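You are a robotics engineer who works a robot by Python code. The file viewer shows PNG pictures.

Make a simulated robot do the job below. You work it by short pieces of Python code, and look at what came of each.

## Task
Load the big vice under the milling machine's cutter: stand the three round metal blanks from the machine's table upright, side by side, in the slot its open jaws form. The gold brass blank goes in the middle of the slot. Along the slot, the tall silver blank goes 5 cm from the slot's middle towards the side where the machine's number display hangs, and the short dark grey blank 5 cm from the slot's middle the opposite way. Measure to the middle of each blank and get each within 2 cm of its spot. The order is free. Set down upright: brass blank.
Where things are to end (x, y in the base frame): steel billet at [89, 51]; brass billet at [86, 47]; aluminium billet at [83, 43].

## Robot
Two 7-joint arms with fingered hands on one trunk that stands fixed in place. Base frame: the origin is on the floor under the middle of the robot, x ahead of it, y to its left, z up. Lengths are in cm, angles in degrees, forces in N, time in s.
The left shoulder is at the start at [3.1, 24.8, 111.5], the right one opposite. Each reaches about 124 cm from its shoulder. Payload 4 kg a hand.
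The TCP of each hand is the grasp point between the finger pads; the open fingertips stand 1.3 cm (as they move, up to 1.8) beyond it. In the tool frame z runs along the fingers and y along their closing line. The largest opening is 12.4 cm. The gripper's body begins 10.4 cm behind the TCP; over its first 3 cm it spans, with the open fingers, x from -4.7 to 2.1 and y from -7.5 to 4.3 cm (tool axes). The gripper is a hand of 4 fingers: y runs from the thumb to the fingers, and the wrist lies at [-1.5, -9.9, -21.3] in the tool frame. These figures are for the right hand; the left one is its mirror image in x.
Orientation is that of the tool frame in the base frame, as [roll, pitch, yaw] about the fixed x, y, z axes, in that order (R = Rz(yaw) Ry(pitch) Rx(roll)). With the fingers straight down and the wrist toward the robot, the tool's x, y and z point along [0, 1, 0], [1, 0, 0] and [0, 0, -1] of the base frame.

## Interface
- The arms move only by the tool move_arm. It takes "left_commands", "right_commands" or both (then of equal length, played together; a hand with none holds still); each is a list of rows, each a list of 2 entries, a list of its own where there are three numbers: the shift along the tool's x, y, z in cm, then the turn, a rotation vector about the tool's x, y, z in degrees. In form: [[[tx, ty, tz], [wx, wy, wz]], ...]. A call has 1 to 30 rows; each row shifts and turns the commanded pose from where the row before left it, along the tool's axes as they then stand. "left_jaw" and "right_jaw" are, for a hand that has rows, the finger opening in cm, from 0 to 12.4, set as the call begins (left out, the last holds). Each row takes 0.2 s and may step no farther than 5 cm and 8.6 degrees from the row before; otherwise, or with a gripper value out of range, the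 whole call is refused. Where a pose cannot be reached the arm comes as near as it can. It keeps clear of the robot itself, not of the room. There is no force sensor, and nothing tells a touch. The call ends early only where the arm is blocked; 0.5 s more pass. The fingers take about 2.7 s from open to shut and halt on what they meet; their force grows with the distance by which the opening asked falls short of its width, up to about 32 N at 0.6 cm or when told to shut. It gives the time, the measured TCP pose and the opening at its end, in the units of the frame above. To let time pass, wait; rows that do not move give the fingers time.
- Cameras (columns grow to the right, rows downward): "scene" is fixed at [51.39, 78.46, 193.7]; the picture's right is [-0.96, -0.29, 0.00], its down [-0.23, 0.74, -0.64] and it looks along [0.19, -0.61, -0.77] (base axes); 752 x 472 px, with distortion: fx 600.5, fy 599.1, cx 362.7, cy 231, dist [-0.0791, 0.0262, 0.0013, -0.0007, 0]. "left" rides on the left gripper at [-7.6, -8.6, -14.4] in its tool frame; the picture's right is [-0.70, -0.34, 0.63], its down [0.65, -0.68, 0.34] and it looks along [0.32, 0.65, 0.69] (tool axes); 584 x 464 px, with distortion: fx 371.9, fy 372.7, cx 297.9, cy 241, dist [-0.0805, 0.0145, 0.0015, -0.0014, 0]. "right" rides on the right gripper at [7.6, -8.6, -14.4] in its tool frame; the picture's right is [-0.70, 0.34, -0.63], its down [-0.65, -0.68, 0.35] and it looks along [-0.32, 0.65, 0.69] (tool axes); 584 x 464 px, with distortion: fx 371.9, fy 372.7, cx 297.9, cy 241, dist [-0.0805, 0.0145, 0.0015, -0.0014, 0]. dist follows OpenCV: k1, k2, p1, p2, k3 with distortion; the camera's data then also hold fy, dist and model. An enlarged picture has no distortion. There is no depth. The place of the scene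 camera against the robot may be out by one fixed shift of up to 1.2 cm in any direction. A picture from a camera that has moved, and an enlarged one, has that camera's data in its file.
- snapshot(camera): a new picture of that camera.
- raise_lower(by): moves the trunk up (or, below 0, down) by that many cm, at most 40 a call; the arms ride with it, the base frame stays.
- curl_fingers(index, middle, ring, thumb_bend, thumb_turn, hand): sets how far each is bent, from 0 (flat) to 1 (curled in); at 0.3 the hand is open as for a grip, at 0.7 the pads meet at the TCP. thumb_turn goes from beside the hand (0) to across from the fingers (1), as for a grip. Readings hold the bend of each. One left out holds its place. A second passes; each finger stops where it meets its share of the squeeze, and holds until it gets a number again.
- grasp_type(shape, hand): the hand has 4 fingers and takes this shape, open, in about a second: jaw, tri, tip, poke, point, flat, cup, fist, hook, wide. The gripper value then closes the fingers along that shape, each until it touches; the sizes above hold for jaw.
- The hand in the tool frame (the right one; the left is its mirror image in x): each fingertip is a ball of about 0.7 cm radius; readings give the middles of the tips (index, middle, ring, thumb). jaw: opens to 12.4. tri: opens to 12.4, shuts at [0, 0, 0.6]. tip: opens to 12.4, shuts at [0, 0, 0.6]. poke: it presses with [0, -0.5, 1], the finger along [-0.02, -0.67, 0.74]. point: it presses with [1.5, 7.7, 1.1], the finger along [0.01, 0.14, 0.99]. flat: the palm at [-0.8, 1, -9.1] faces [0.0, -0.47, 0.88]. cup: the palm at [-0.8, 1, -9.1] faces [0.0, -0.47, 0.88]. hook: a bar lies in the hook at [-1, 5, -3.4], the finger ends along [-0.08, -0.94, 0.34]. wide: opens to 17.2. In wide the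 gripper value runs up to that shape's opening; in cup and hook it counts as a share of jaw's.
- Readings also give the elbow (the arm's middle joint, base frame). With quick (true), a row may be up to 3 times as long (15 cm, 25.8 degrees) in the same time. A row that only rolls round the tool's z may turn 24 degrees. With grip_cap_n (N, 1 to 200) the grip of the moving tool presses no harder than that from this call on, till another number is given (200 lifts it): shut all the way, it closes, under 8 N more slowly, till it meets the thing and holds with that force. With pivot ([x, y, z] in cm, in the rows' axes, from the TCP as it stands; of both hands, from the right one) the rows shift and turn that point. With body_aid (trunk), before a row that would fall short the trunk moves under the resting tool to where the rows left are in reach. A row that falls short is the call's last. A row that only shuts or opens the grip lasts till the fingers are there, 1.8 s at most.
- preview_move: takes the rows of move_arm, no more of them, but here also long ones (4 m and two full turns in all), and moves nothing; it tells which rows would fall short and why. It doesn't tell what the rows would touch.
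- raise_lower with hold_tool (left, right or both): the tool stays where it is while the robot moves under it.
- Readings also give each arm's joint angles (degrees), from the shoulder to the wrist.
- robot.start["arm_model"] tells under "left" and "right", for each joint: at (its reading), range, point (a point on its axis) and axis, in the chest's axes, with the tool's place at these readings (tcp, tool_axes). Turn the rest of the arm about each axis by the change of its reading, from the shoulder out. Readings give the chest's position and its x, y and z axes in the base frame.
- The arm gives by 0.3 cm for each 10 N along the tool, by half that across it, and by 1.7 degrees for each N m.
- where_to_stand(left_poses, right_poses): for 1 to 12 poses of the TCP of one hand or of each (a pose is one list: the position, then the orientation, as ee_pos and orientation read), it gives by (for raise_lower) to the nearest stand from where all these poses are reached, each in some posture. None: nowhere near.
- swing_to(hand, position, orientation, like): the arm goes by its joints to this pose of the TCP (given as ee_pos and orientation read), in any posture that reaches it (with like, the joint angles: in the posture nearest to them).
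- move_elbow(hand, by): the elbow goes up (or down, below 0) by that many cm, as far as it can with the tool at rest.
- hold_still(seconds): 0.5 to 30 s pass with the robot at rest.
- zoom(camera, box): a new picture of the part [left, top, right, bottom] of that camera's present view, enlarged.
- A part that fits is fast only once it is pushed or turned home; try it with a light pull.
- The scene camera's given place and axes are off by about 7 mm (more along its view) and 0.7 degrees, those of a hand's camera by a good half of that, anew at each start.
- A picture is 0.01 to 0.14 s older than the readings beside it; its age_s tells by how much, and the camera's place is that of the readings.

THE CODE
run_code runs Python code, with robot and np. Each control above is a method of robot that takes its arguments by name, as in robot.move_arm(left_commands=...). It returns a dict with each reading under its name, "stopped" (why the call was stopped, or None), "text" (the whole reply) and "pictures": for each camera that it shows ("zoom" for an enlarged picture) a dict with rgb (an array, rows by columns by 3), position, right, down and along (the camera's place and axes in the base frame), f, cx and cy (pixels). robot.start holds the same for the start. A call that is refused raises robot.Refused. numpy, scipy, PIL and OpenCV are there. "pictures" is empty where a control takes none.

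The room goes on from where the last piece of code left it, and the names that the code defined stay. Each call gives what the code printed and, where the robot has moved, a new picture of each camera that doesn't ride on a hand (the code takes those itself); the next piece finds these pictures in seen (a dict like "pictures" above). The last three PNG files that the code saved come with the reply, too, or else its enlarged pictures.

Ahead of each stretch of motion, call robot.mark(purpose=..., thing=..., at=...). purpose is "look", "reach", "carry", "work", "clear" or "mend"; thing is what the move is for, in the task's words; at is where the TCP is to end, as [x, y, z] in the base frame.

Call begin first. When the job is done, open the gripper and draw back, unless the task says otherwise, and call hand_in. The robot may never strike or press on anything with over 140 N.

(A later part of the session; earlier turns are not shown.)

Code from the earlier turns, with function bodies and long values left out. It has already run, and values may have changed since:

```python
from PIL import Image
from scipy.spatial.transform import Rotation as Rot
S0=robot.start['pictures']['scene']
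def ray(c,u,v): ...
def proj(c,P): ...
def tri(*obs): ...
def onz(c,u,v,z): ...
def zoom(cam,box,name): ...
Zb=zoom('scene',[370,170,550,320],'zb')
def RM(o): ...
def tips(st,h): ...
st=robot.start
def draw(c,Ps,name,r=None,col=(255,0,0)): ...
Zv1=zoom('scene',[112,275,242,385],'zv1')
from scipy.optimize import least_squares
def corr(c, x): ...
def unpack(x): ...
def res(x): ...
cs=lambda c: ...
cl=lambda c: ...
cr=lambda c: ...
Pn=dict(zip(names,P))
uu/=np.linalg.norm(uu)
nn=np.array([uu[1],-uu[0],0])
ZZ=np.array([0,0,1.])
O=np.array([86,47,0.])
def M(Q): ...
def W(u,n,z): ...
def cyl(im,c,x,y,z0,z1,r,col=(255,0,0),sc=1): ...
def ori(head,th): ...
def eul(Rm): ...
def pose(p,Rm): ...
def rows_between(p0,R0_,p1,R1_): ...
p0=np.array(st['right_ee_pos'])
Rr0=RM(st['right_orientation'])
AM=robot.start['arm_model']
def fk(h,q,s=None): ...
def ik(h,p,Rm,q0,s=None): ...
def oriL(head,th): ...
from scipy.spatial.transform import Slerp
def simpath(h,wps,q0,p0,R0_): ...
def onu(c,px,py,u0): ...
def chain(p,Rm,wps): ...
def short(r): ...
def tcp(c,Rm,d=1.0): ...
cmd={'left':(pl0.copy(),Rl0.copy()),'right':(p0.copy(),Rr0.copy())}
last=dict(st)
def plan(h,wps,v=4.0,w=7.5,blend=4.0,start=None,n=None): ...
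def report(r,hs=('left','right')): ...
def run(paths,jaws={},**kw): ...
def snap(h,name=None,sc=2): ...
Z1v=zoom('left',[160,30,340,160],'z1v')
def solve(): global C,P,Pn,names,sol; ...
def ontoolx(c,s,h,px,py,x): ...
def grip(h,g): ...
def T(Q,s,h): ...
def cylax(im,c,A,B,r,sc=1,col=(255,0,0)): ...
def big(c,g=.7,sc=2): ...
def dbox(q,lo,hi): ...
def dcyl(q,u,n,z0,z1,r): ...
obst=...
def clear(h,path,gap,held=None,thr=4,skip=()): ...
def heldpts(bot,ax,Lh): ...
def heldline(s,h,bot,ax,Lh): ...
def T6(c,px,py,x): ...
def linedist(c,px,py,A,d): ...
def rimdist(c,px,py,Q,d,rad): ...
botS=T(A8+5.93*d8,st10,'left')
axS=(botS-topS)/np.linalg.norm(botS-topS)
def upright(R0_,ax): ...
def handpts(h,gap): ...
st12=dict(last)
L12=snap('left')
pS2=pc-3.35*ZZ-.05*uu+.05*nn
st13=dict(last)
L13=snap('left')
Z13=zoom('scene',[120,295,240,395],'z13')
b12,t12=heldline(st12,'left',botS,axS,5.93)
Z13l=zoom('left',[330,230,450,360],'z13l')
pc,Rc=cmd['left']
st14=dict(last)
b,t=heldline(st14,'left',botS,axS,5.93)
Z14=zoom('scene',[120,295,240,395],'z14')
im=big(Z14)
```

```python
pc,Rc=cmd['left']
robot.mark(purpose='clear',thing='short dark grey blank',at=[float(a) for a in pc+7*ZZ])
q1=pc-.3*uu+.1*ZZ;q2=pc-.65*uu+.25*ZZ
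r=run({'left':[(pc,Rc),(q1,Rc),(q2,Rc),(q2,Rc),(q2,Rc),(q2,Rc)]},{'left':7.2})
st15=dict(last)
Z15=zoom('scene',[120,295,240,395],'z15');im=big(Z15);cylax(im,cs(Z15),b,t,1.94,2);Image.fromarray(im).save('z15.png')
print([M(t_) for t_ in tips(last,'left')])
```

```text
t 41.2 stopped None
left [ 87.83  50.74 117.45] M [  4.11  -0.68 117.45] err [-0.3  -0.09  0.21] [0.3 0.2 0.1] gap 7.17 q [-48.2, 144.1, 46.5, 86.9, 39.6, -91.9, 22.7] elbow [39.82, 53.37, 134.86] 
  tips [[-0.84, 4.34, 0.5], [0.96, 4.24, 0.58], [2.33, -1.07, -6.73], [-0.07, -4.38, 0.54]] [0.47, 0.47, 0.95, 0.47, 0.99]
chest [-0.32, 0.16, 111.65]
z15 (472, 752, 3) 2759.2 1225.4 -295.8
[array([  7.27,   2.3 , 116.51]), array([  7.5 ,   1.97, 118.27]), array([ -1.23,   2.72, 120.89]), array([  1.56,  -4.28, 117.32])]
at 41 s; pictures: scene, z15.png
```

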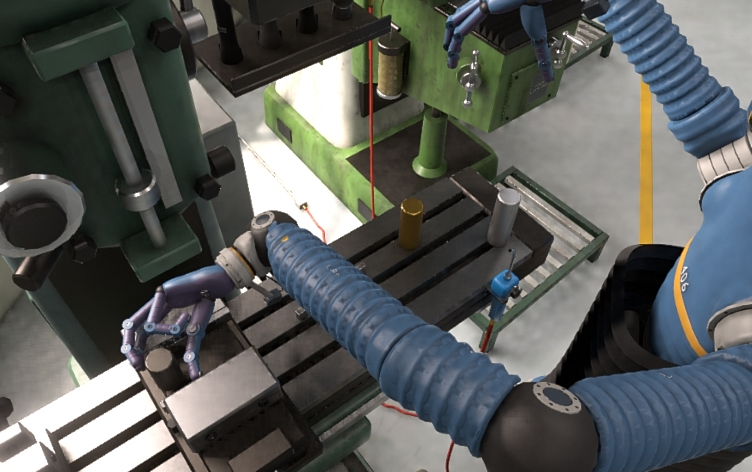

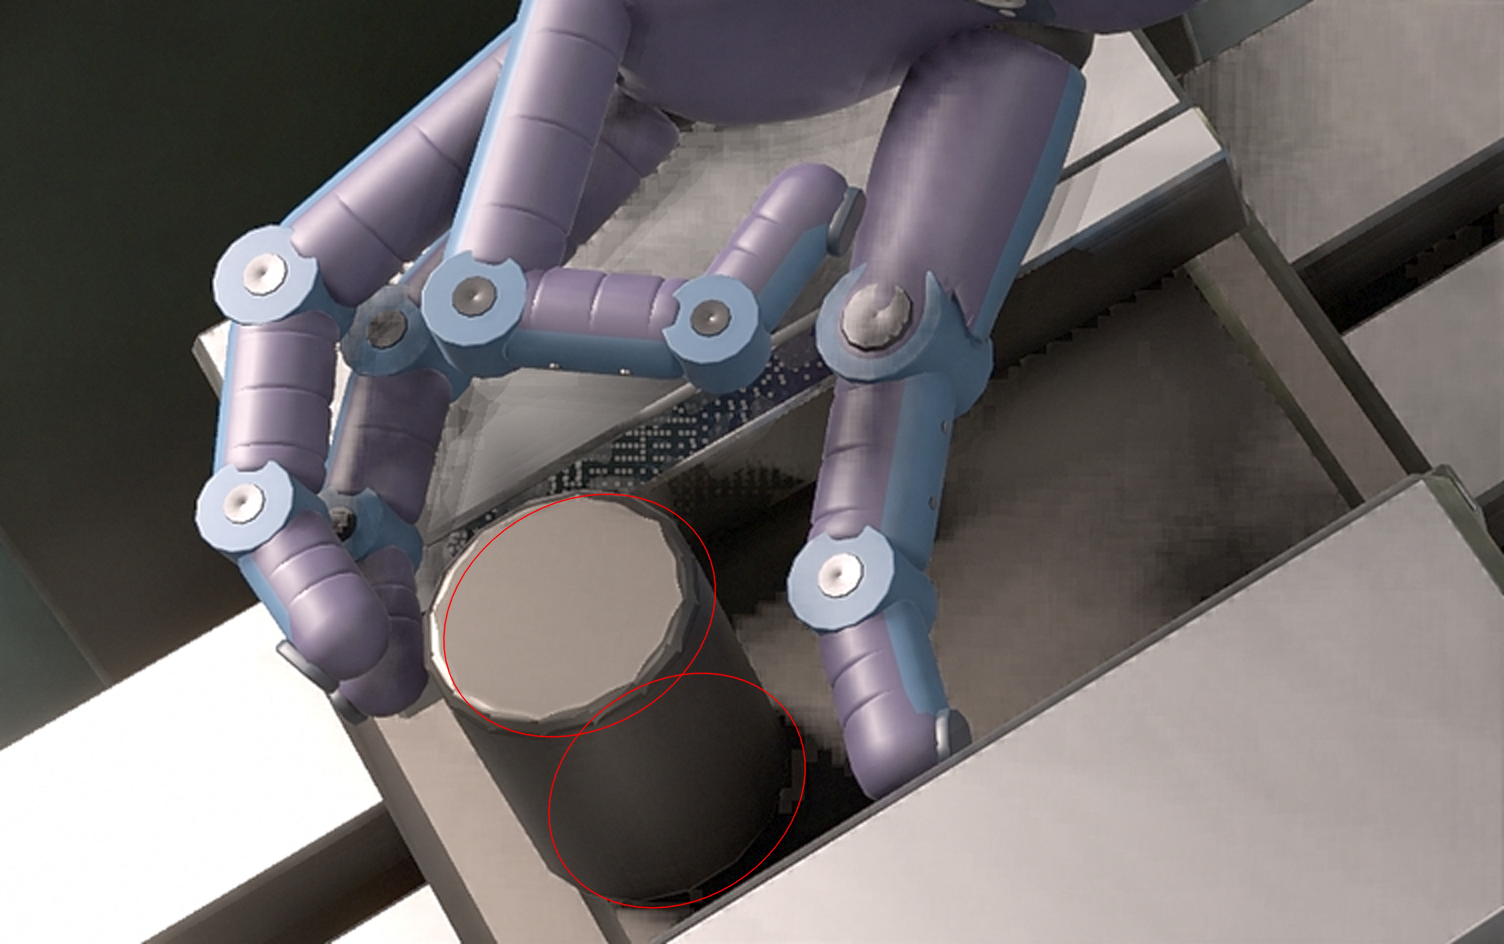

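```python
steel_now=onz(cs(Z15),562/2,610/2,119.4);print('steel',steel_now,M(steel_now))
obst['steel']=lambda q:dcyl(q,4.7,-.3,113,119.5,1.95)
pc,Rc=cmd['left'];Rpark=oriL(-90,0);sl=Slerp([0,1],Rot.from_matrix([Rc,Rpark]))
wpL=[(pc+6.5*ZZ,Rc),(pc+9*ZZ-6*uu-9*nn,sl(.15).as_matrix()),(np.array([64,54,131]),sl(.6).as_matrix()),(np.array([47,54,132]),Rpark)]
pl=plan('left',wpL,v=3.5,w=7.5,blend=2.5);clear('left',pl[3:],7.2,thr=6)
print(short(robot.preview_move(left_commands=chain(pc,Rc,pl))))
cB=np.array([63.11,10.35,113.0]);cA=np.array([47.43,5.12,115.0])
for th in (70,78):
  for hb,hv,ha in ((85,55,115),(85,65,115),(95,60,125)):
    Rb=ori(hb,th);Rv=ori(hv,th);Ra=ori(ha,th)
    wp=[(tcp(cB,Rb,8)+12*ZZ,ori(hb,th-25)),(tcp(cB,Rb,6)+3*ZZ,Rb),(tcp(cB,Rb,-.8),Rb),(tcp(cB,Rb,-.8)+11*ZZ+2*uu,Rb),(tcp(W(-12,-.4,124),Rv,-.8),Rv),(tcp(W(-.15,-.4,123.5),Rv,-.8),Rv),(tcp(W(-.15,-.4,120.4),Rv,-.8),Rv),(tcp(W(-12,-.4,125),Rv),Rv),(tcp(cA,Ra,5)+10*ZZ,Ra),(tcp(cA,Ra,5),Ra),(tcp(cA,Ra,-.8),Ra),(tcp(cA,Ra,-.8)+8*ZZ+5*uu,Ra),(tcp(W(-5,-.4,125.5),Rv,-.8),Rv),(tcp(W(-5,-.4,122.3),Rv,-.8),Rv)]
    print(th,hb,hv,ha,short(robot.preview_move(right_commands=chain(p0,Rr0,wp))))
    if th==78 and hv==65: simpath('right',wp,st['right_joint angles'],p0,Rr0)
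```

```text
steel [ 88.51  50.83 119.4 ] [  4.58  -0.18 119.4 ]
15 rows {'mjaw': (4.9, 't', 0), 'head': (5.7, 'palm', 6), 'head2': (4.9, 'palm2', 7), 'steel': (3.3, 'i', 0)}
ok
70 85 55 115 row 5, 6, 7, 8, 9, 13, 14 (row 5: the arm would meet the other arm; short by 13.8 cm and 14.0 degrees; the last pose is in reach with the trunk moved by -10.0 cm; with bo
70 85 65 115 row 5, 6, 7, 8, 9, 13, 14 (row 5: the arm would meet the other arm; short by 14.6 cm and 10.0 degrees; the last pose is in reach with the trunk moved by -5.0 cm; with bod
70 95 60 125 row 5, 6, 7, 8, 9, 13, 14 (row 5: the arm would meet the other arm; short by 14.9 cm and 18.0 degrees; the last pose is in reach with the trunk moved by -5.0 cm; with bod
78 85 55 115 row 5, 6, 7, 8, 9, 13, 14 (row 5: the arm would meet the other arm; short by 13.8 cm and 14.0 degrees; the last pose is in reach with the trunk moved by -10.0 cm; with bo
78 85 65 115 row 5, 6, 7, 8, 9, 13, 14 (row 5: the arm would meet the other arm; short by 14.6 cm and 10.0 degrees; the last pose is in reach with the trunk moved by -10.0 cm; with bo
[ 62.4   2.6 126.7] q [  99.   41.  -59.  121. -110.   69.  -73.] err 0.0 elbow [ 44. -56. 116.] wrist [ 51. -14. 138.] [-70.   7. 138.]
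[ 62.6   4.5 117.2] q [  75.   43.  -55.  129. -137.   49.  -54.] err 0.0 elbow [ 41. -58. 100.] wrist [ 51. -16. 120.] [-71.   8. 120.]
[ 63.2  11.1 112.8] q [  72.   35.  -58.  127. -147.   51.  -51.] err 0.0 elbow [ 44. -52.  96.] wrist [ 51.  -9. 116.] [-66.   4. 116.]
[ 64.3  12.8 123.8] q [  83.   31.  -56.  122. -137.   56.  -53.] err 0.0 elbow [ 48. -49. 103.] wrist [ 53.  -7. 127.] [-64.   4. 127.]
[ 79.   38.2 123.8] q [  90.   -1.  -66.   88. -164.   67.  -38.] err 0.0 elbow [ 55. -21. 108.] wrist [ 61.  23. 127.] [-34.  -6. 127.]
[ 85.9  47.8 123.3] q [  94.  -12.  -69.   65. -164.   55.  -38.] err 0.0 elbow [ 53. -10. 112.] wrist [ 68.  33. 126.] [-22.  -6. 126.]
[ 85.9  47.8 120.2] q [  95.  -11.  -74.   66. -164.   54.  -33.] err 0.0 elbow [ 53. -12. 112.] wrist [ 68.  33. 123.] [-22.  -6. 123.]
[ 78.3  36.6 125.2] q [  96.    2.  -71.   90. -160.   66.  -33.] err 0.0 elbow [ 55. -24. 113.] wrist [ 60.  22. 128.] [-36.  -6. 128.]
[ 49.5   0.7 126. ] q [ 86.  52. -55. 129. -78.  35. -96.] err 0.0 elbow [ 37. -64. 108.] wrist [ 49. -23. 129.] [-78.  11. 129.]
[ 49.5   0.7 116. ] q [  77.   55.  -58.  132.  -82.   29. -101.] err 0.0 elbow [ 34. -66. 103.] wrist [ 49. -23. 119.] [-78.  11. 119.]
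[ 47.1   5.8 114.8] q [ 78.  49. -61. 135. -99.  29. -86.] err 0.0 elbow [ 38. -62. 102.] wrist [ 47. -18. 118.] [-75.   6. 118.]
[ 50.    9.9 122.8] q [ 86.  42. -60. 128. -97.  34. -82.] err 0.0 elbow [ 44. -57. 106.] wrist [ 50. -13. 126.] [-70.   6. 126.]
[ 83.1  43.9 125.3] q [  93.   -8.  -66.   75. -164.   61.  -40.] err 0.0 elbow [ 54. -14. 110.] wrist [ 65.  29. 128.] [-27.  -6. 128.]
[ 83.1  43.9 122.1] q [  93.   -6.  -71.   76. -164.   60.  -35.] err 0.0 elbow [ 54. -16. 110.] wrist [ 65.  29. 125.] [-27.  -6. 125.]
78 95 60 125 row 5, 6, 7, 8, 9, 13, 14 (row 5: the arm would meet the other arm; short by 14.9 cm and 18.0 degrees; the last pose is in reach with the trunk moved by -10.0 cm; with bo
at 41 s; pictures: scene
```

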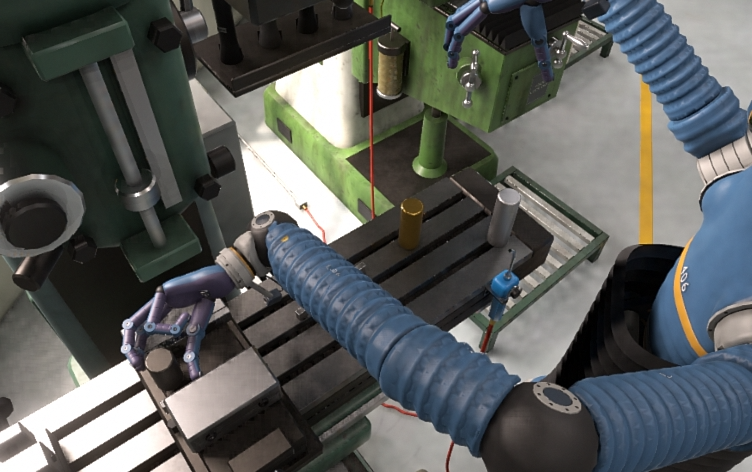

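```python
for p_,R_ in pl[::2]: print(M(p_),M(p_+R_@[1.5,-9.9,-21.3]))
pup=pc+5.5*ZZ
pl=plan('left',[(pup,Rc)],v=1.6,n=5)[:4]
pl+=plan('left',wpL,v=3.6,w=7.5,blend=2.5,start=pl[-1])
robot.mark(purpose='clear',thing='short dark grey blank',at=[47,54,132])
print(np.round([np.linalg.norm(r_[0]) for r_ in chain(pc,Rc,pl)],1))
r=run({'left':pl})
L16=snap('left','l16')
Z16=zoom('scene',[120,295,240,395],'z16')
```

```text
[  4.35  -0.49 118.54] [-17.65   6.03 123.75]
[  3.79  -1.33 123.56] [-18.14   5.1  129.18]
[  0.52  -6.23 125.34] [-20.85  -0.46 133.33]
[ -2.44 -11.3  126.94] [-22.61  -6.77 138.18]
[ -4.53 -16.1  128.76] [-22.25 -13.89 144.1 ]
[ -6.66 -20.91 130.55] [-21.21 -21.52 149.04]
[-10.   -26.05 131.29] [-21.18 -29.54 151.71]
[-13.75 -31.3  131.67] [-21.4  -37.72 152.99]
[-16.43 -35.06 131.95] [-21.48 -43.57 153.3 ]
[0.8 1.5 1.6 1.1 1.1 2.2 3.1 3.2 3.  2.7 2.6 2.6 2.6 2.7 2.9 3.1 3.2 3.2 2.7 1.8 0.9]
t 45.9 stopped None
left [ 46.79  53.87 132.25] M [-17.19 -35.9  132.25] err [-0.21 -0.13  0.25] [ 0.2 -0.2  0.2] gap 7.25 q [-16.2, 98.2, 72.6, 112.4, 98.6, -100.6, 30.7] elbow [8.39, 75.94, 121.1] 
  tips [[-0.84, 4.34, 0.5], [0.96, 4.24, 0.58], [2.33, -1.07, -6.73], [-0.07, -4.38, 0.54]] [0.47, 0.47, 0.95, 0.46, 0.99]
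chest [-0.35, 0.47, 111.52]
z16 (472, 752, 3) 2759.2 1225.4 -295.8
at 46 s; pictures: scene, l16.png, z16.png
```

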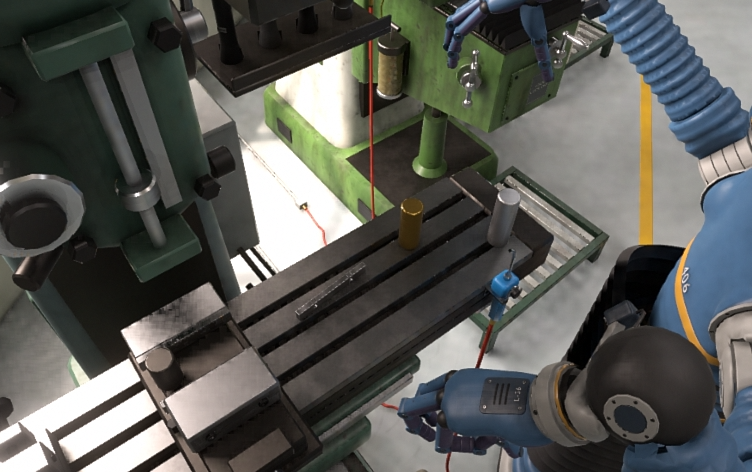

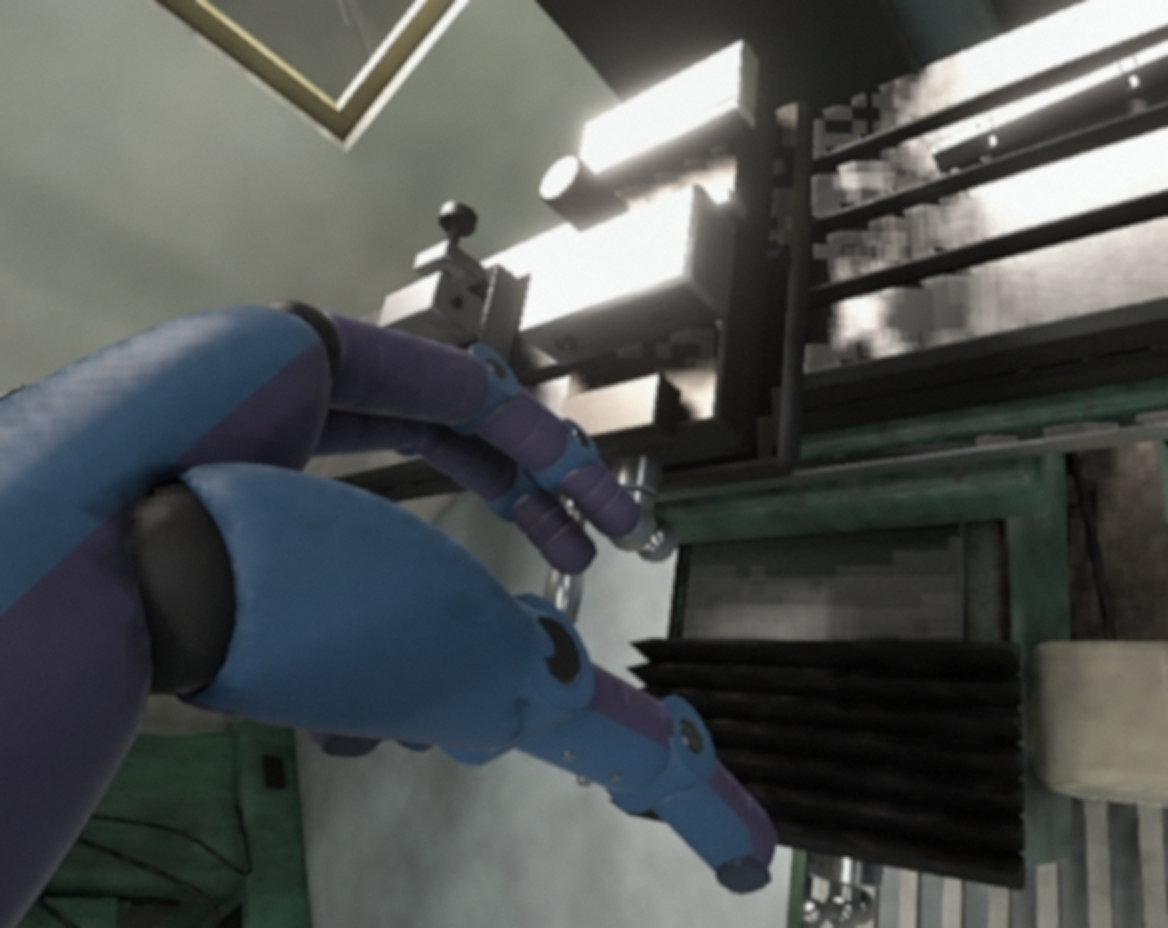

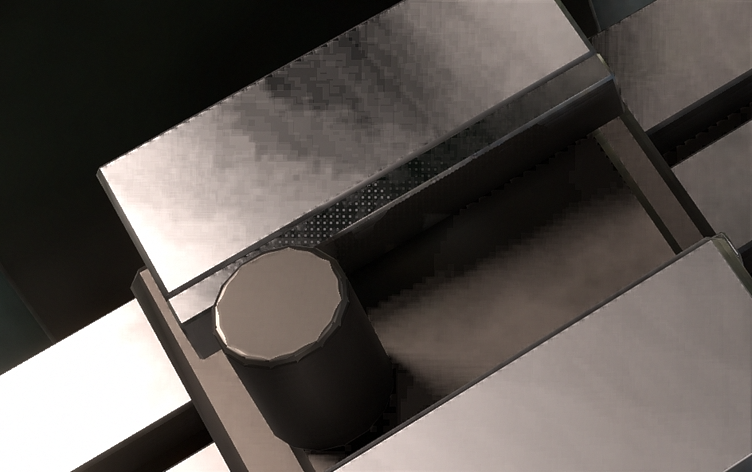

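```python
def manifold(h,p,Rm,q0,s=None,zs=range(95,152,8)):
    lo,hi=np.array(AM[h]['range']).T
    for ez in zs:
        def f(q):
            a,B,J=fk(h,q,s);return np.r_[a-p,Rot.from_matrix(B@Rm.T).as_rotvec(degrees=True)*.5,(J[3][2]-ez)*.05]
        r=least_squares(f,np.clip(q0,lo+.01,hi-.01),bounds=(lo,hi));J=fk(h,r.x,s)[2]
        print('  ',r.x.round(0),'err %.1f'%np.linalg.norm(r.fun[:6]),'elbow',J[3].round(0),M(J[3]).round(0))
qr=np.array([100,10,-70,90,-140,60,-40.])
for nm,p_,R_ in (('brass place 60',tcp(W(-.15,-.4,120.4),ori(60,78),-.8),ori(60,78)),('brass place 72',tcp(W(-.15,-.4,120.4),ori(72,75),-.8),ori(72,75)),('brass pick',tcp(cB,ori(85,78),-.8),ori(85,78)),('alu pick',tcp(cA,ori(115,78),-.8),ori(115,78))):
    print(nm);manifold('right',p_,R_,qr,zs=(105,115,125,135,145))
for th in (70,78):
  for hb,hv,ha in ((85,55,115),(85,65,115),(85,72,115)):
    Rb=ori(hb,th);Rv=ori(hv,th);Ra=ori(ha,th)
    wp=[(tcp(cB,Rb,8)+12*ZZ,ori(hb,th-25)),(tcp(cB,Rb,6)+3*ZZ,Rb),(tcp(cB,Rb,-.8),Rb),(tcp(cB,Rb,-.8)+11*ZZ+2*uu,Rb),(tcp(W(-12,-.4,124),Rv,-.8),Rv),(tcp(W(-.15,-.4,123.5),Rv,-.8),Rv),(tcp(W(-.15,-.4,120.4),Rv,-.8),Rv),(tcp(W(-12,-.4,125),Rv),Rv),(tcp(cA,Ra,5)+10*ZZ,Ra),(tcp(cA,Ra,5),Ra),(tcp(cA,Ra,-.8),Ra),(tcp(cA,Ra,-.8)+8*ZZ+5*uu,Ra),(tcp(W(-5,-.4,125.5),Rv,-.8),Rv),(tcp(W(-5,-.4,122.3),Rv,-.8),Rv)]
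    print(th,hb,hv,ha,short(robot.preview_move(right_commands=chain(p0,Rr0,wp))))
print('scene top edge at z',[(z,onz(cs(S0),480,0,z),onz(cs(S0),620,0,z)) for z in (90,105,120)])
print('green base',onz(cs(S0),497,160,15),onz(cs(S0),265,95,15),'knee corner',onz(cs(S0),504,55,75),onz(cs(S0),490,130,50))
print('table end',M(onz(cs(Zb),668,212,106)),M(onz(cs(Zb),420,0,106)))
```

```text
brass place 60
   [  98.  -12.  -78.   66. -164.   59.  -27.] err 0.0 elbow [ 53. -11. 114.] [-66.   7. 114.]
   [  99.  -12.  -80.   66. -163.   58.  -25.] err 0.0 elbow [ 53. -11. 115.] [-66.   7. 115.]
   [ 112.  -11.  -98.   66. -152.   53.  -10.] err 0.0 elbow [ 51. -11. 125.] [-67.   6. 125.]
   [ 126.  -16. -119.   66. -140.   44.    8.] err 0.0 elbow [ 46.  -7. 135.] [-67.  -1. 135.]
   [ 136.  -23. -135.   66. -132.   35.   22.] err 0.0 elbow [ 40.  -2. 140.] [-67.  -9. 140.]
brass place 72
   [  86.  -14.  -59.   65. -163.   52.  -56.] err 0.0 elbow [ 52. -10. 105.] [-66.   5. 105.]
   [  99.   -9.  -79.   65. -153.   46.  -38.] err 0.0 elbow [ 54. -13. 115.] [-68.   9. 115.]
   [ 112.   -8.  -98.   65. -145.   39.  -20.] err 0.0 elbow [ 52. -14. 125.] [-69.   8. 125.]
   [ 126.  -13. -120.   65. -140.   29.    2.] err 0.0 elbow [ 47. -10. 135.] [-69.   1. 135.]
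   [ 138.  -23. -141.   65. -145.   19.   35.] err 0.0 elbow [ 40.  -2. 141.] [-67.  -9. 141.]
brass pick
   [  85.   40.  -73.  127. -152.   45.  -37.] err 0.0 elbow [ 45. -56. 105.] [-107.   26.  105.]
   [ 101.   42.  -90.  127. -159.   39.  -20.] err 0.0 elbow [ 44. -57. 115.] [-109.   26.  115.]
   [ 109.   41.  -99.  127. -164.   37.  -10.] err 0.1 elbow [ 44. -56. 120.] [-109.   26.  120.]
   [ 110.   41. -100.  127. -164.   37.  -10.] err 0.2 elbow [ 43. -56. 121.] [-109.   25.  121.]
   [ 111.   41. -100.  127. -164.   37.   -9.] err 0.3 elbow [ 43. -56. 122.] [-109.   25.  122.]
alu pick
   [ 83.  51. -67. 135. -99.  25. -84.] err 0.0 elbow [ 38. -63. 105.] [-118.   25.  105.]
   [ 101.   53.  -87.  135. -102.   13.  -77.] err 0.0 elbow [ 37. -64. 115.] [-119.   25.  115.]
   [ 120.   52. -108.  135. -164.    2.  -11.] err 0.0 elbow [ 35. -64. 125.] [-120.   23.  125.]
   [ 120.   52. -108.  135. -164.    2.  -11.] err 0.1 elbow [ 35. -64. 125.] [-120.   23.  125.]
   [ 121.   52. -109.  135. -164.    2.  -11.] err 0.1 elbow [ 35. -64. 125.] [-120.   23.  125.]
70 85 55 115 ok
70 85 65 115 ok
70 85 72 115 ok
78 85 55 115 ok
78 85 65 115 ok
78 85 72 115 ok
scene top edge at z [(90, array([  67.79, -108.02,   90.  ]), array([  22.59, -124.07,   90.  ])), (105, array([ 65.41, -80.95, 105.  ]), array([ 26.77, -94.67, 105.  ])), (120, array([ 63.02, -53.89, 120.  ]), array([ 30.94, -65.28, 120.  ]))]
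green base [  50.26 -114.83   15.  ] [ 161.99 -125.93   15.  ] knee corner [  56.23 -101.77   75.  ] [ 55.3  -91.59  50.  ]
table end [-65.45 -13.03 106.  ] [-66.1    8.86 106.  ]
at 46 s; pictures: scene
```

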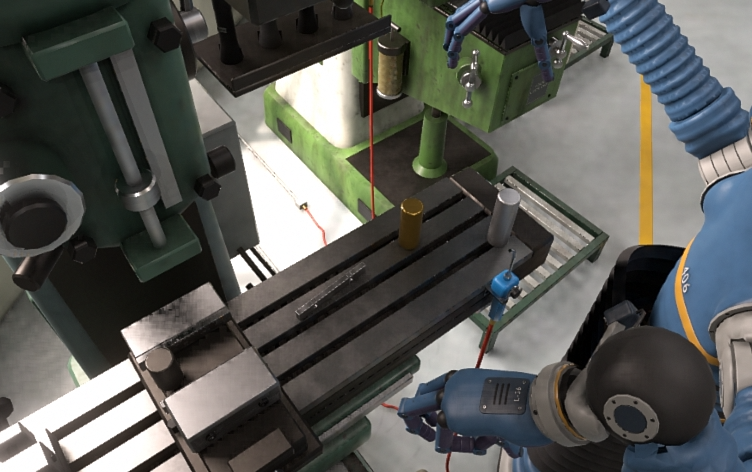

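```python
def armclear(h,q,s=None):
    _,_,J=fk(h,q,s);out={}
    segs=[(J[1],J[3],7.5,7.5),(J[3],J[5],7.0,4.5)]
    Q=np.vstack([np.c_[a+(b-a)*np.linspace(0,1,25)[:,None],np.linspace(r0,r1,25)] for a,b,r0,r1 in segs])
    X=Q[:,:3]-O;X=np.stack([X@uu,X@nn,X[:,2]],1)
    for k in ('table','alu','lever','shelf','brass'): out[k]=round(float((obst[k](X)-Q[:,3]).min()),1)
    return out
def simarm(h,path,q0,s=None,every=3,skip=()):
    q=np.array(q0,float);best={}
    for i,(p_,R_) in enumerate(path):
        q,e=ik(h,p_,R_,q,s)
        for k,v in armclear(h,q,s).items():
            if k not in skip: best[k]=min(best.get(k,99),v)
    print('  end q',q.round(0),'err %.1f'%e,'elbow',fk(h,q,s)[2][3].round(0),best);return q
obst['table']=lambda q:dbox(q,[-66.5,-13,90],[65,10.5,106.1])
Rb=ori(88,78);Rv=ori(62,78);Ra=ori(115,78)
gB=tcp(cB,Rb,-.8);preB=gB-8*Rb[:,2]+3*ZZ
def post(h,p,Rm,ez,q0):
    lo,hi=np.array(AM[h]['range']).T
    def f(q):
        a,B,J=fk(h,q);return np.r_[a-p,Rot.from_matrix(B@Rm.T).as_rotvec(degrees=True)*.5,(J[3][2]-ez)*.05]
    return least_squares(f,np.clip(q0,lo+.01,hi-.01),bounds=(lo,hi)).x
for ez in (110,118,124):
    qp=post('right',preB,Rb,ez,qr);print(ez,qp.round(0))
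    q=simarm('right',plan('right',[(gB,Rb)],start=(preB,Rb)),qp)
    pB=tcp(W(-.15,-.4,120.4),Rv,-.8)
    q=simarm('right',plan('right',[(gB+11*ZZ+2*uu,Rb),(pB+3.5*ZZ-10*uu,Rv),(pB+3*ZZ,Rv),(pB,Rv)],start=(gB,Rb)),q,skip=('brass',))
    gA=tcp(cA,Ra,-.8)
    q=simarm('right',plan('right',[(pB-10*uu+5*ZZ,Rv),(np.array([56,3,126]),Ra),(gA-7*Ra[:,2]+2*ZZ,Ra),(gA,Ra)],start=(pB,Rv)),q,skip=('brass',))
    pA=tcp(W(-5,-.4,122.3),Rv,-.8)
    q=simarm('right',plan('right',[(gA+9*ZZ+3*uu,Ra),(pA+3.5*ZZ-10*uu,Rv),(pA+3*ZZ,Rv),(pA,Rv)],start=(gA,Ra)),q,skip=('brass','alu'))
    q0=np.array(st['right_joint angles']);sw=[fk('right',q0+(qp-q0)*t)[:2] for t in np.linspace(0,1,21)]
    clear('right',sw,12.4,thr=12)
print(np.array([s_[0] for s_ in sw[::2]]))
```

```text
110 [  92.   50.  -74.  128. -137.   35.  -45.]
  end q [  86.   40.  -73.  126. -149.   40.  -40.] err 0.0 elbow [ 44. -56. 105.] {'table': 4.5, 'alu': 9.1, 'lever': 18.2, 'shelf': 31.0, 'brass': 16.2}
  end q [  98.  -11.  -78.   66. -163.   56.  -28.] err 0.0 elbow [ 53. -11. 114.] {'table': 0.5, 'alu': 2.1, 'lever': 8.6, 'shelf': 17.6}
  end q [  86.   51.  -70.  135. -100.   23.  -83.] err 0.0 elbow [ 38. -63. 107.] {'table': 0.8, 'alu': 2.6, 'lever': 9.1, 'shelf': 15.1}
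  end q [  96.   -7.  -74.   76. -164.   62.  -31.] err 0.0 elbow [ 54. -16. 113.] {'table': -0.7, 'lever': 9.4, 'shelf': 18.4}
21 rows {'table': (8.3, 'rP', 20), 'shelf': (3.1, 'iP', 4), 'brass': (5.3, 't', 17), 'alu': (5.9, 't', 20)}
118 [ 106.   51.  -90.  128. -145.   29.  -30.]
  end q [  98.   42.  -88.  126. -156.   36.  -25.] err 0.0 elbow [ 44. -57. 114.] {'table': 5.0, 'alu': 9.1, 'lever': 18.2, 'shelf': 31.0, 'brass': 16.2}
  end q [ 106.  -10.  -90.   66. -156.   53.  -18.] err 0.0 elbow [ 53. -12. 121.] {'table': 6.5, 'alu': 2.6, 'lever': 9.9, 'shelf': 16.7}
  end q [  98.   53.  -84.  135. -101.   15.  -79.] err 0.0 elbow [ 37. -64. 113.] {'table': 7.5, 'alu': 3.2, 'lever': 10.4, 'shelf': 15.1}
  end q [  99.   -6.  -78.   76. -162.   61.  -27.] err 0.0 elbow [ 54. -16. 115.] {'table': 2.1, 'lever': 10.0, 'shelf': 18.0}
21 rows {'table': (8.3, 'rP', 20), 'shelf': (1.8, 'iP', 5), 'brass': (5.2, 't', 18), 'alu': (5.9, 't', 20)}
124 [ 118.   51. -103.  128. -155.   25.  -16.]
  end q [ 109.   42.  -99.  126. -164.   33.  -11.] err 0.0 elbow [ 43. -57. 120.] {'table': 5.2, 'alu': 9.1, 'lever': 18.2, 'shelf': 31.0, 'brass': 16.2}
  end q [ 114.  -11. -101.   66. -150.   50.   -8.] err 0.0 elbow [ 51. -11. 126.] {'table': 6.7, 'alu': 3.9, 'lever': 11.0, 'shelf': 14.6}
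  end q [ 119.   52. -107.  135. -149.    3.  -27.] err 0.0 elbow [ 35. -64. 124.] {'table': 10.0, 'alu': 4.6, 'lever': 11.5, 'shelf': 14.1}
  end q [ 116.   -5. -100.   76. -150.   53.   -7.] err 0.0 elbow [ 51. -16. 129.] {'table': 10.9, 'lever': 12.4, 'shelf': 13.8}
21 rows {'table': (8.3, 'rP', 20), 'shelf': (0.8, 'iP', 5), 'brass': (5.2, 't', 18), 'alu': (5.9, 't', 20)}
[[ 52.95   2.46 141.99]
 [ 57.82   3.32 139.81]
 [ 62.2    3.8  137.89]
 [ 65.85   4.03 136.11]
 [ 68.59   4.11 134.29]
 [ 70.3    4.13 132.3 ]
 [ 70.92   4.13 130.03]
 [ 70.44   4.1  127.39]
 [ 68.9    4.   124.39]
 [ 66.35   3.76 121.06]
 [ 62.86   3.31 117.5 ]]
at 46 s; pictures: none, as the robot has not moved
```

```python
q0=np.array(last['right_joint angles'])
for tgt,hd,th in (([56,-4,124],95,70),([54,-6,124],95,70),([55,-8,122],95,74),([52,-4,126],100,65),([56,-8,120],95,78)):
    Rt=ori(hd,th);pt=np.array(tgt,float)
    for ez in (126,):
        qp=post('right',pt,Rt,ez,qr);a,B,J=fk('right',qp)
        print(tgt,hd,th,qp.round(0),J[3].round(0),np.linalg.norm(a-pt).round(2))
        sw=[fk('right',q0+(qp-q0)*t)[:2] for t in np.linspace(0,1,21)];clear('right',sw,12.4,thr=12)
        q=simarm('right',plan('right',[(preB,Rb),(gB,Rb)],start=(pt,Rt)),qp)
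        q=simarm('right',plan('right',[(gB+11*ZZ+2*uu,Rb),(pB+3.5*ZZ-10*uu,Rv),(pB+3*ZZ,Rv),(pB,Rv)],start=(gB,Rb)),q,skip=('brass',))
```

```text
[56, -4, 124] 95 70 [ 128.   61. -101.  131. -100.   22.  -68.] [ 27. -69. 126.] 0.0
21 rows {'shelf': (4.7, 'iP', 6), 'alu': (8.4, 't', 19)}
  end q [  95.   42.  -84.  126. -154.   37.  -29.] err 0.0 elbow [ 44. -57. 111.] {'table': 5.0, 'alu': 9.1, 'lever': 18.2, 'shelf': 31.0, 'brass': 16.2}
  end q [ 104.  -10.  -87.   66. -158.   54.  -20.] err 0.0 elbow [ 53. -12. 119.] {'table': 5.1, 'alu': 2.3, 'lever': 9.5, 'shelf': 17.3}
[54, -6, 124] 95 70 [ 132.   64. -105.  133.  -96.   22.  -71.] [ 24. -70. 126.] 0.0
21 rows {'shelf': (5.4, 'iP', 5), 'alu': (9.5, 't', 18)}
  end q [  96.   42.  -85.  126. -154.   36.  -28.] err 0.0 elbow [ 44. -57. 112.] {'table': 5.0, 'alu': 9.1, 'lever': 18.2, 'shelf': 31.0, 'brass': 16.2}
  end q [ 105.  -10.  -88.   66. -157.   54.  -19.] err 0.0 elbow [ 53. -12. 119.] {'table': 5.7, 'alu': 2.4, 'lever': 9.6, 'shelf': 17.1}
[55, -8, 122] 95 74 [ 136.   66. -115.  133.  -98.   13.  -71.] [ 22. -71. 126.] 0.0
21 rows {'shelf': (4.8, 'iP', 5), 'alu': (10.1, 't', 17)}
  end q [  98.   42.  -87.  126. -155.   36.  -26.] err 0.0 elbow [ 44. -57. 113.] {'table': 5.0, 'alu': 9.1, 'lever': 18.2, 'shelf': 31.0, 'brass': 16.2}
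  end q [ 106.  -10.  -89.   66. -157.   54.  -18.] err 0.0 elbow [ 53. -12. 120.] {'table': 6.5, 'alu': 2.5, 'lever': 9.8, 'shelf': 16.8}
[52, -4, 126] 100 65 [128.  62. -95. 131. -84.  29. -84.] [ 27. -69. 126.] 0.0
21 rows {'shelf': (6.7, 'iP', 5), 'alu': (9.8, 't', 18)}
  end q [  93.   42.  -81.  126. -152.   38.  -32.] err 0.0 elbow [ 44. -57. 110.] {'table': 4.9, 'alu': 9.1, 'lever': 18.2, 'shelf': 31.0, 'brass': 16.2}
  end q [ 102.  -10.  -85.   66. -159.   55.  -22.] err 0.0 elbow [ 53. -12. 118.] {'table': 4.0, 'alu': 2.3, 'lever': 9.3, 'shelf': 17.5}
[56, -8, 120] 95 78 [ 136.   65. -120.  133. -120.    7.  -49.] [ 23. -71. 126.] 0.0
21 rows {'table': (11.0, 'rP', 20), 'shelf': (3.1, 'iP', 5), 'alu': (10.2, 't', 19)}
  end q [ 101.   42.  -91.  126. -158.   35.  -21.] err 0.0 elbow [ 44. -57. 116.] {'table': 5.1, 'alu': 9.1, 'lever': 18.2, 'shelf': 31.0, 'brass': 16.2}
  end q [ 108.  -10.  -93.   66. -154.   52.  -15.] err 0.0 elbow [ 52. -12. 122.] {'table': 6.6, 'alu': 2.8, 'lever': 10.2, 'shelf': 16.1}
at 46 s; pictures: none, as the robot has not moved
```

```python
robot.mark(purpose='reach',thing='gold brass blank',at=[float(a) for a in gB])
r=robot.grasp_type(shape='tri',hand='right')
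pc,Rc=cmd['right'];sl=Slerp([0,1],Rot.from_matrix([Rc,Rb]))
path=plan('right',[(np.array([59.5,0.5,128]),sl(.6).as_matrix()),(preB,Rb)],v=3.5,w=7.5,blend=4);clear('right',path,12.4,thr=8)
r=run({'right':path},{'right':10.5})
st17=dict(last);R17=snap('right');im=big(R17);cyl(im,cr(R17),*Pn['brass'][:2],106.1,Pn['brass'][2],1.95,sc=2);Image.fromarray(im).save('r17.png')
```

```text
14 rows {'shelf': (7.2, 'iP', 2), 'brass': (6.8, 't', 13), 'alu': (5.4, 't', 11)}
t 50.7 stopped None
right [ 62.83   3.2  117.69] M [-49.11   6.6  117.69] err [-0.03 -0.11  0.19] [-0.2 -0.1  0.3] gap 9.73 q [78.7, 46.6, -56.7, 128.4, -130.1, 43.0, -57.8] elbow [39.89, -60.41, 101.82] 
  tips [[0.82, 5.9, 0.52], [-0.9, 6.02, 0.55], [-2.43, -1.08, -6.72], [-0.05, -6.11, 0.4]] [0.37, 0.36, 0.95, 0.36, 0.98]
chest [-0.41, 0.17, 111.44]
at 51 s; pictures: scene, r17.png
```

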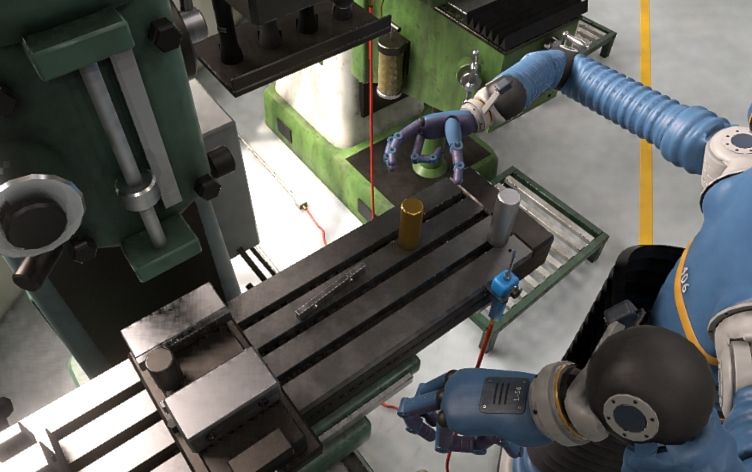

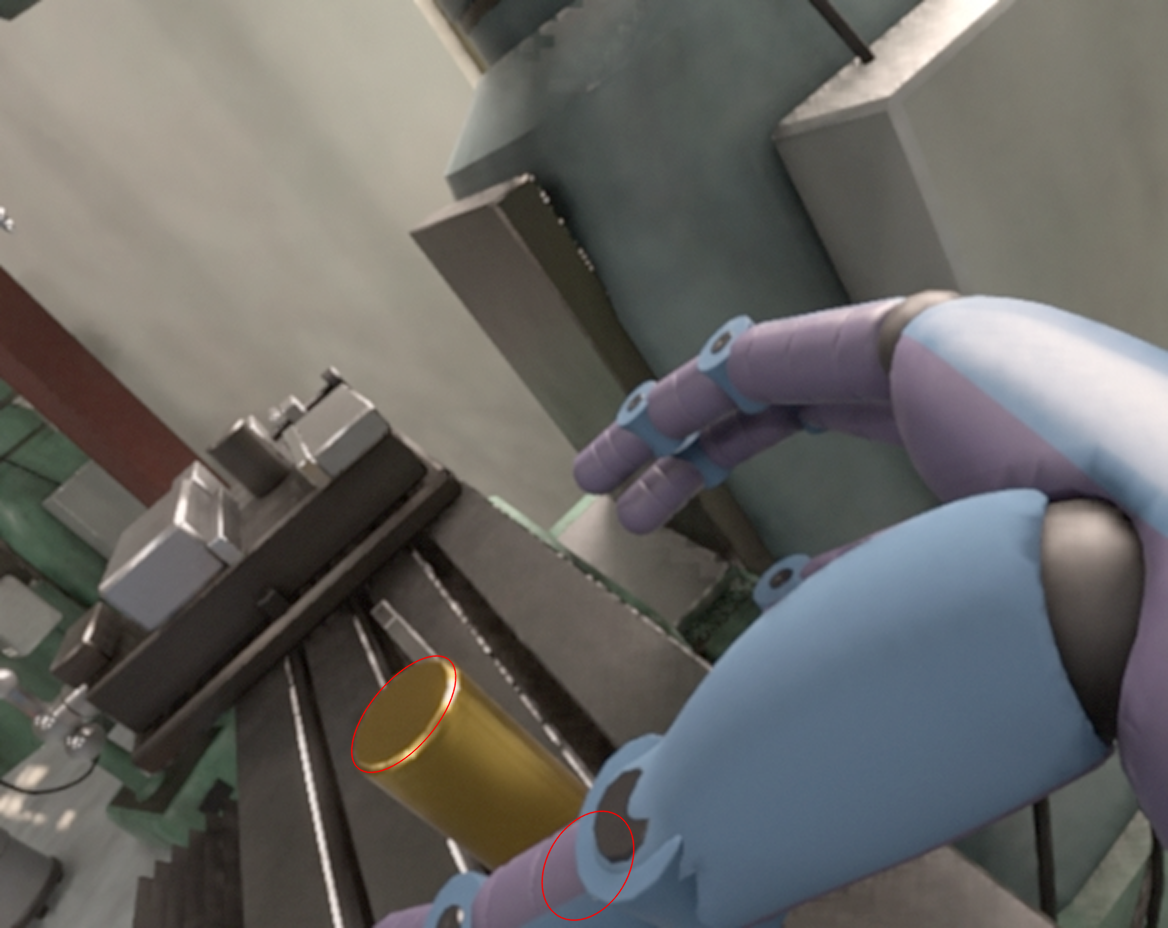

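```python
robot.mark(purpose='reach',thing='gold brass blank',at=[float(a) for a in gB])
r=robot.move_elbow(hand='right',by=21);report(r,('right',))
R18=snap('right');im=big(R18);cyl(im,cr(R18),*Pn['brass'][:2],106.1,Pn['brass'][2],1.95,sc=2);Image.fromarray(im).save('r18.png')
```

```text
t 53.3 stopped None
right [ 62.86   3.17 117.8 ] M [-49.12   6.64 117.8 ] err [-0.   -0.14  0.3 ] [-0.2 -0.1  0.3] gap 9.73 q [114.0, 52.0, -98.3, 128.4, -149.7, 25.6, -22.7] elbow [35.92, -63.65, 122.26] 
  tips [[0.82, 5.9, 0.52], [-0.9, 6.02, 0.55], [-2.43, -1.08, -6.72], [-0.05, -6.11, 0.4]] [0.37, 0.36, 0.95, 0.36, 0.98]
chest [-0.66, 0.08, 111.7]
at 53 s; pictures: scene, r18.png
```

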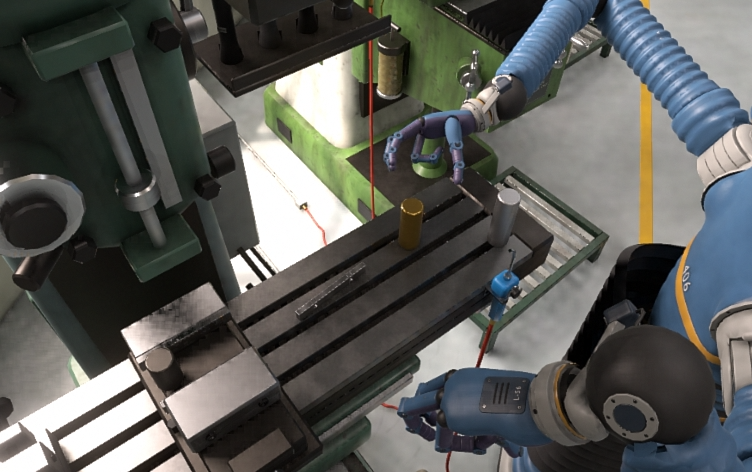

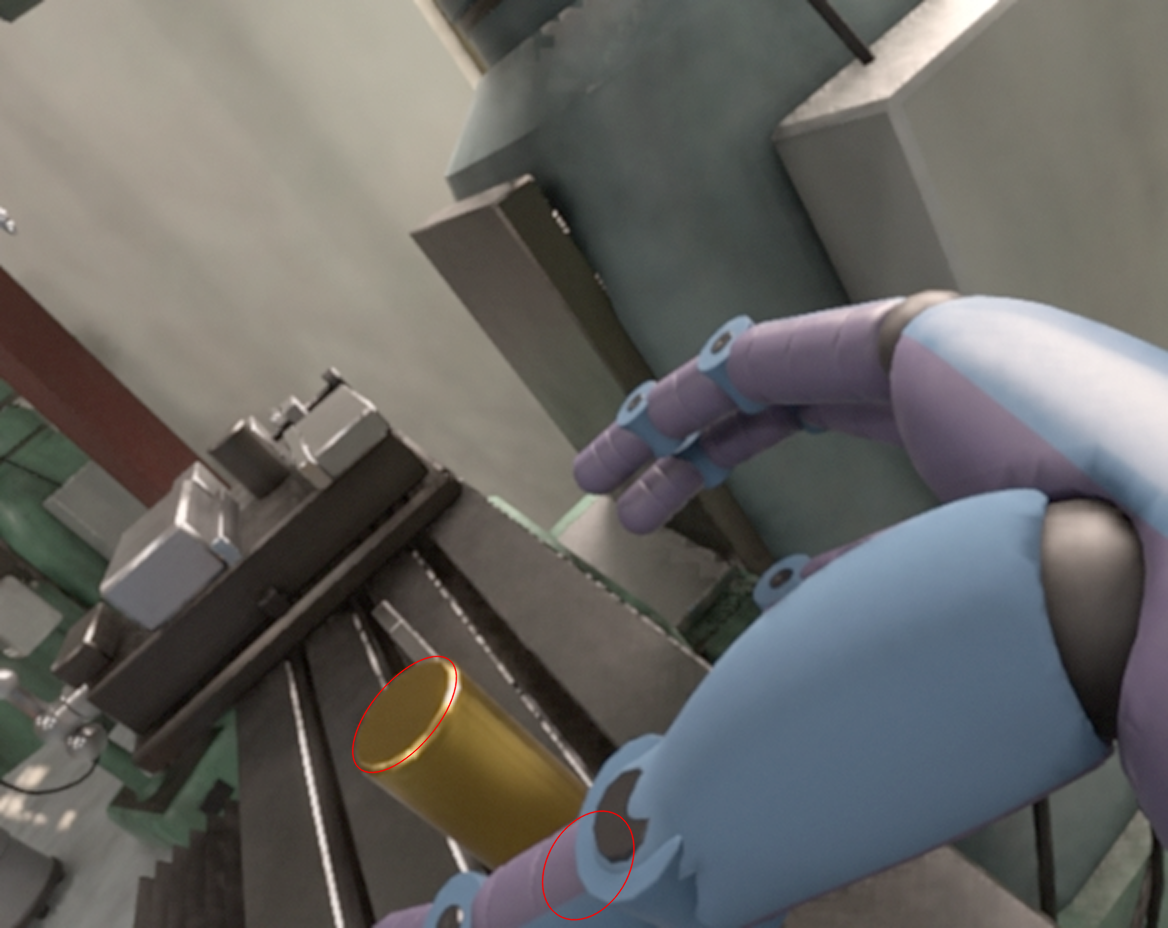

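```python
gBc=gB+np.array([0,.1,-.25])
path=plan('right',[(gBc-3.5*Rb[:,2]+.3*ZZ,Rb),(gBc,Rb)],v=1.4,w=5,blend=1.5)
r=run({'right':path})
st19=dict(last);print(T([*Pn['brass'][:2],113],st19,'right'))
R19=snap('right');im=big(R19);cyl(im,cr(R19),*Pn['brass'][:2],106.1,Pn['brass'][2],1.95,sc=2);Image.fromarray(im).save('r19.png')
Z19=zoom('scene',[365,160,485,260],'z19');im=big(Z19);cyl(im,cs(Z19),*Pn['brass'][:2],106.1,Pn['brass'][2],1.95,sc=2);Image.fromarray(im).save('z19.png')
```

```text
t 58.0 stopped None
right [ 63.08  10.94 112.59] M [-42.67   2.3  112.59] err [-0.06 -0.29  0.01] [-0.3 -0.1  0.3] gap 9.73 q [96.1, 42.7, -84.8, 126.7, -154.0, 36.1, -28.4] elbow [43.85, -57.46, 112.42] 
  tips [[0.82, 5.9, 0.52], [-0.9, 6.02, 0.55], [-2.43, -1.08, -6.72], [-0.05, -6.11, 0.4]] [0.37, 0.36, 0.95, 0.36, 0.98]
chest [-0.52, 0.21, 111.81]
[ 0.28  0.05 -0.66]
z19 (472, 752, 3) 2813.7 82.4 335.1
at 59 s; pictures: scene, r19.png, z19.png
```

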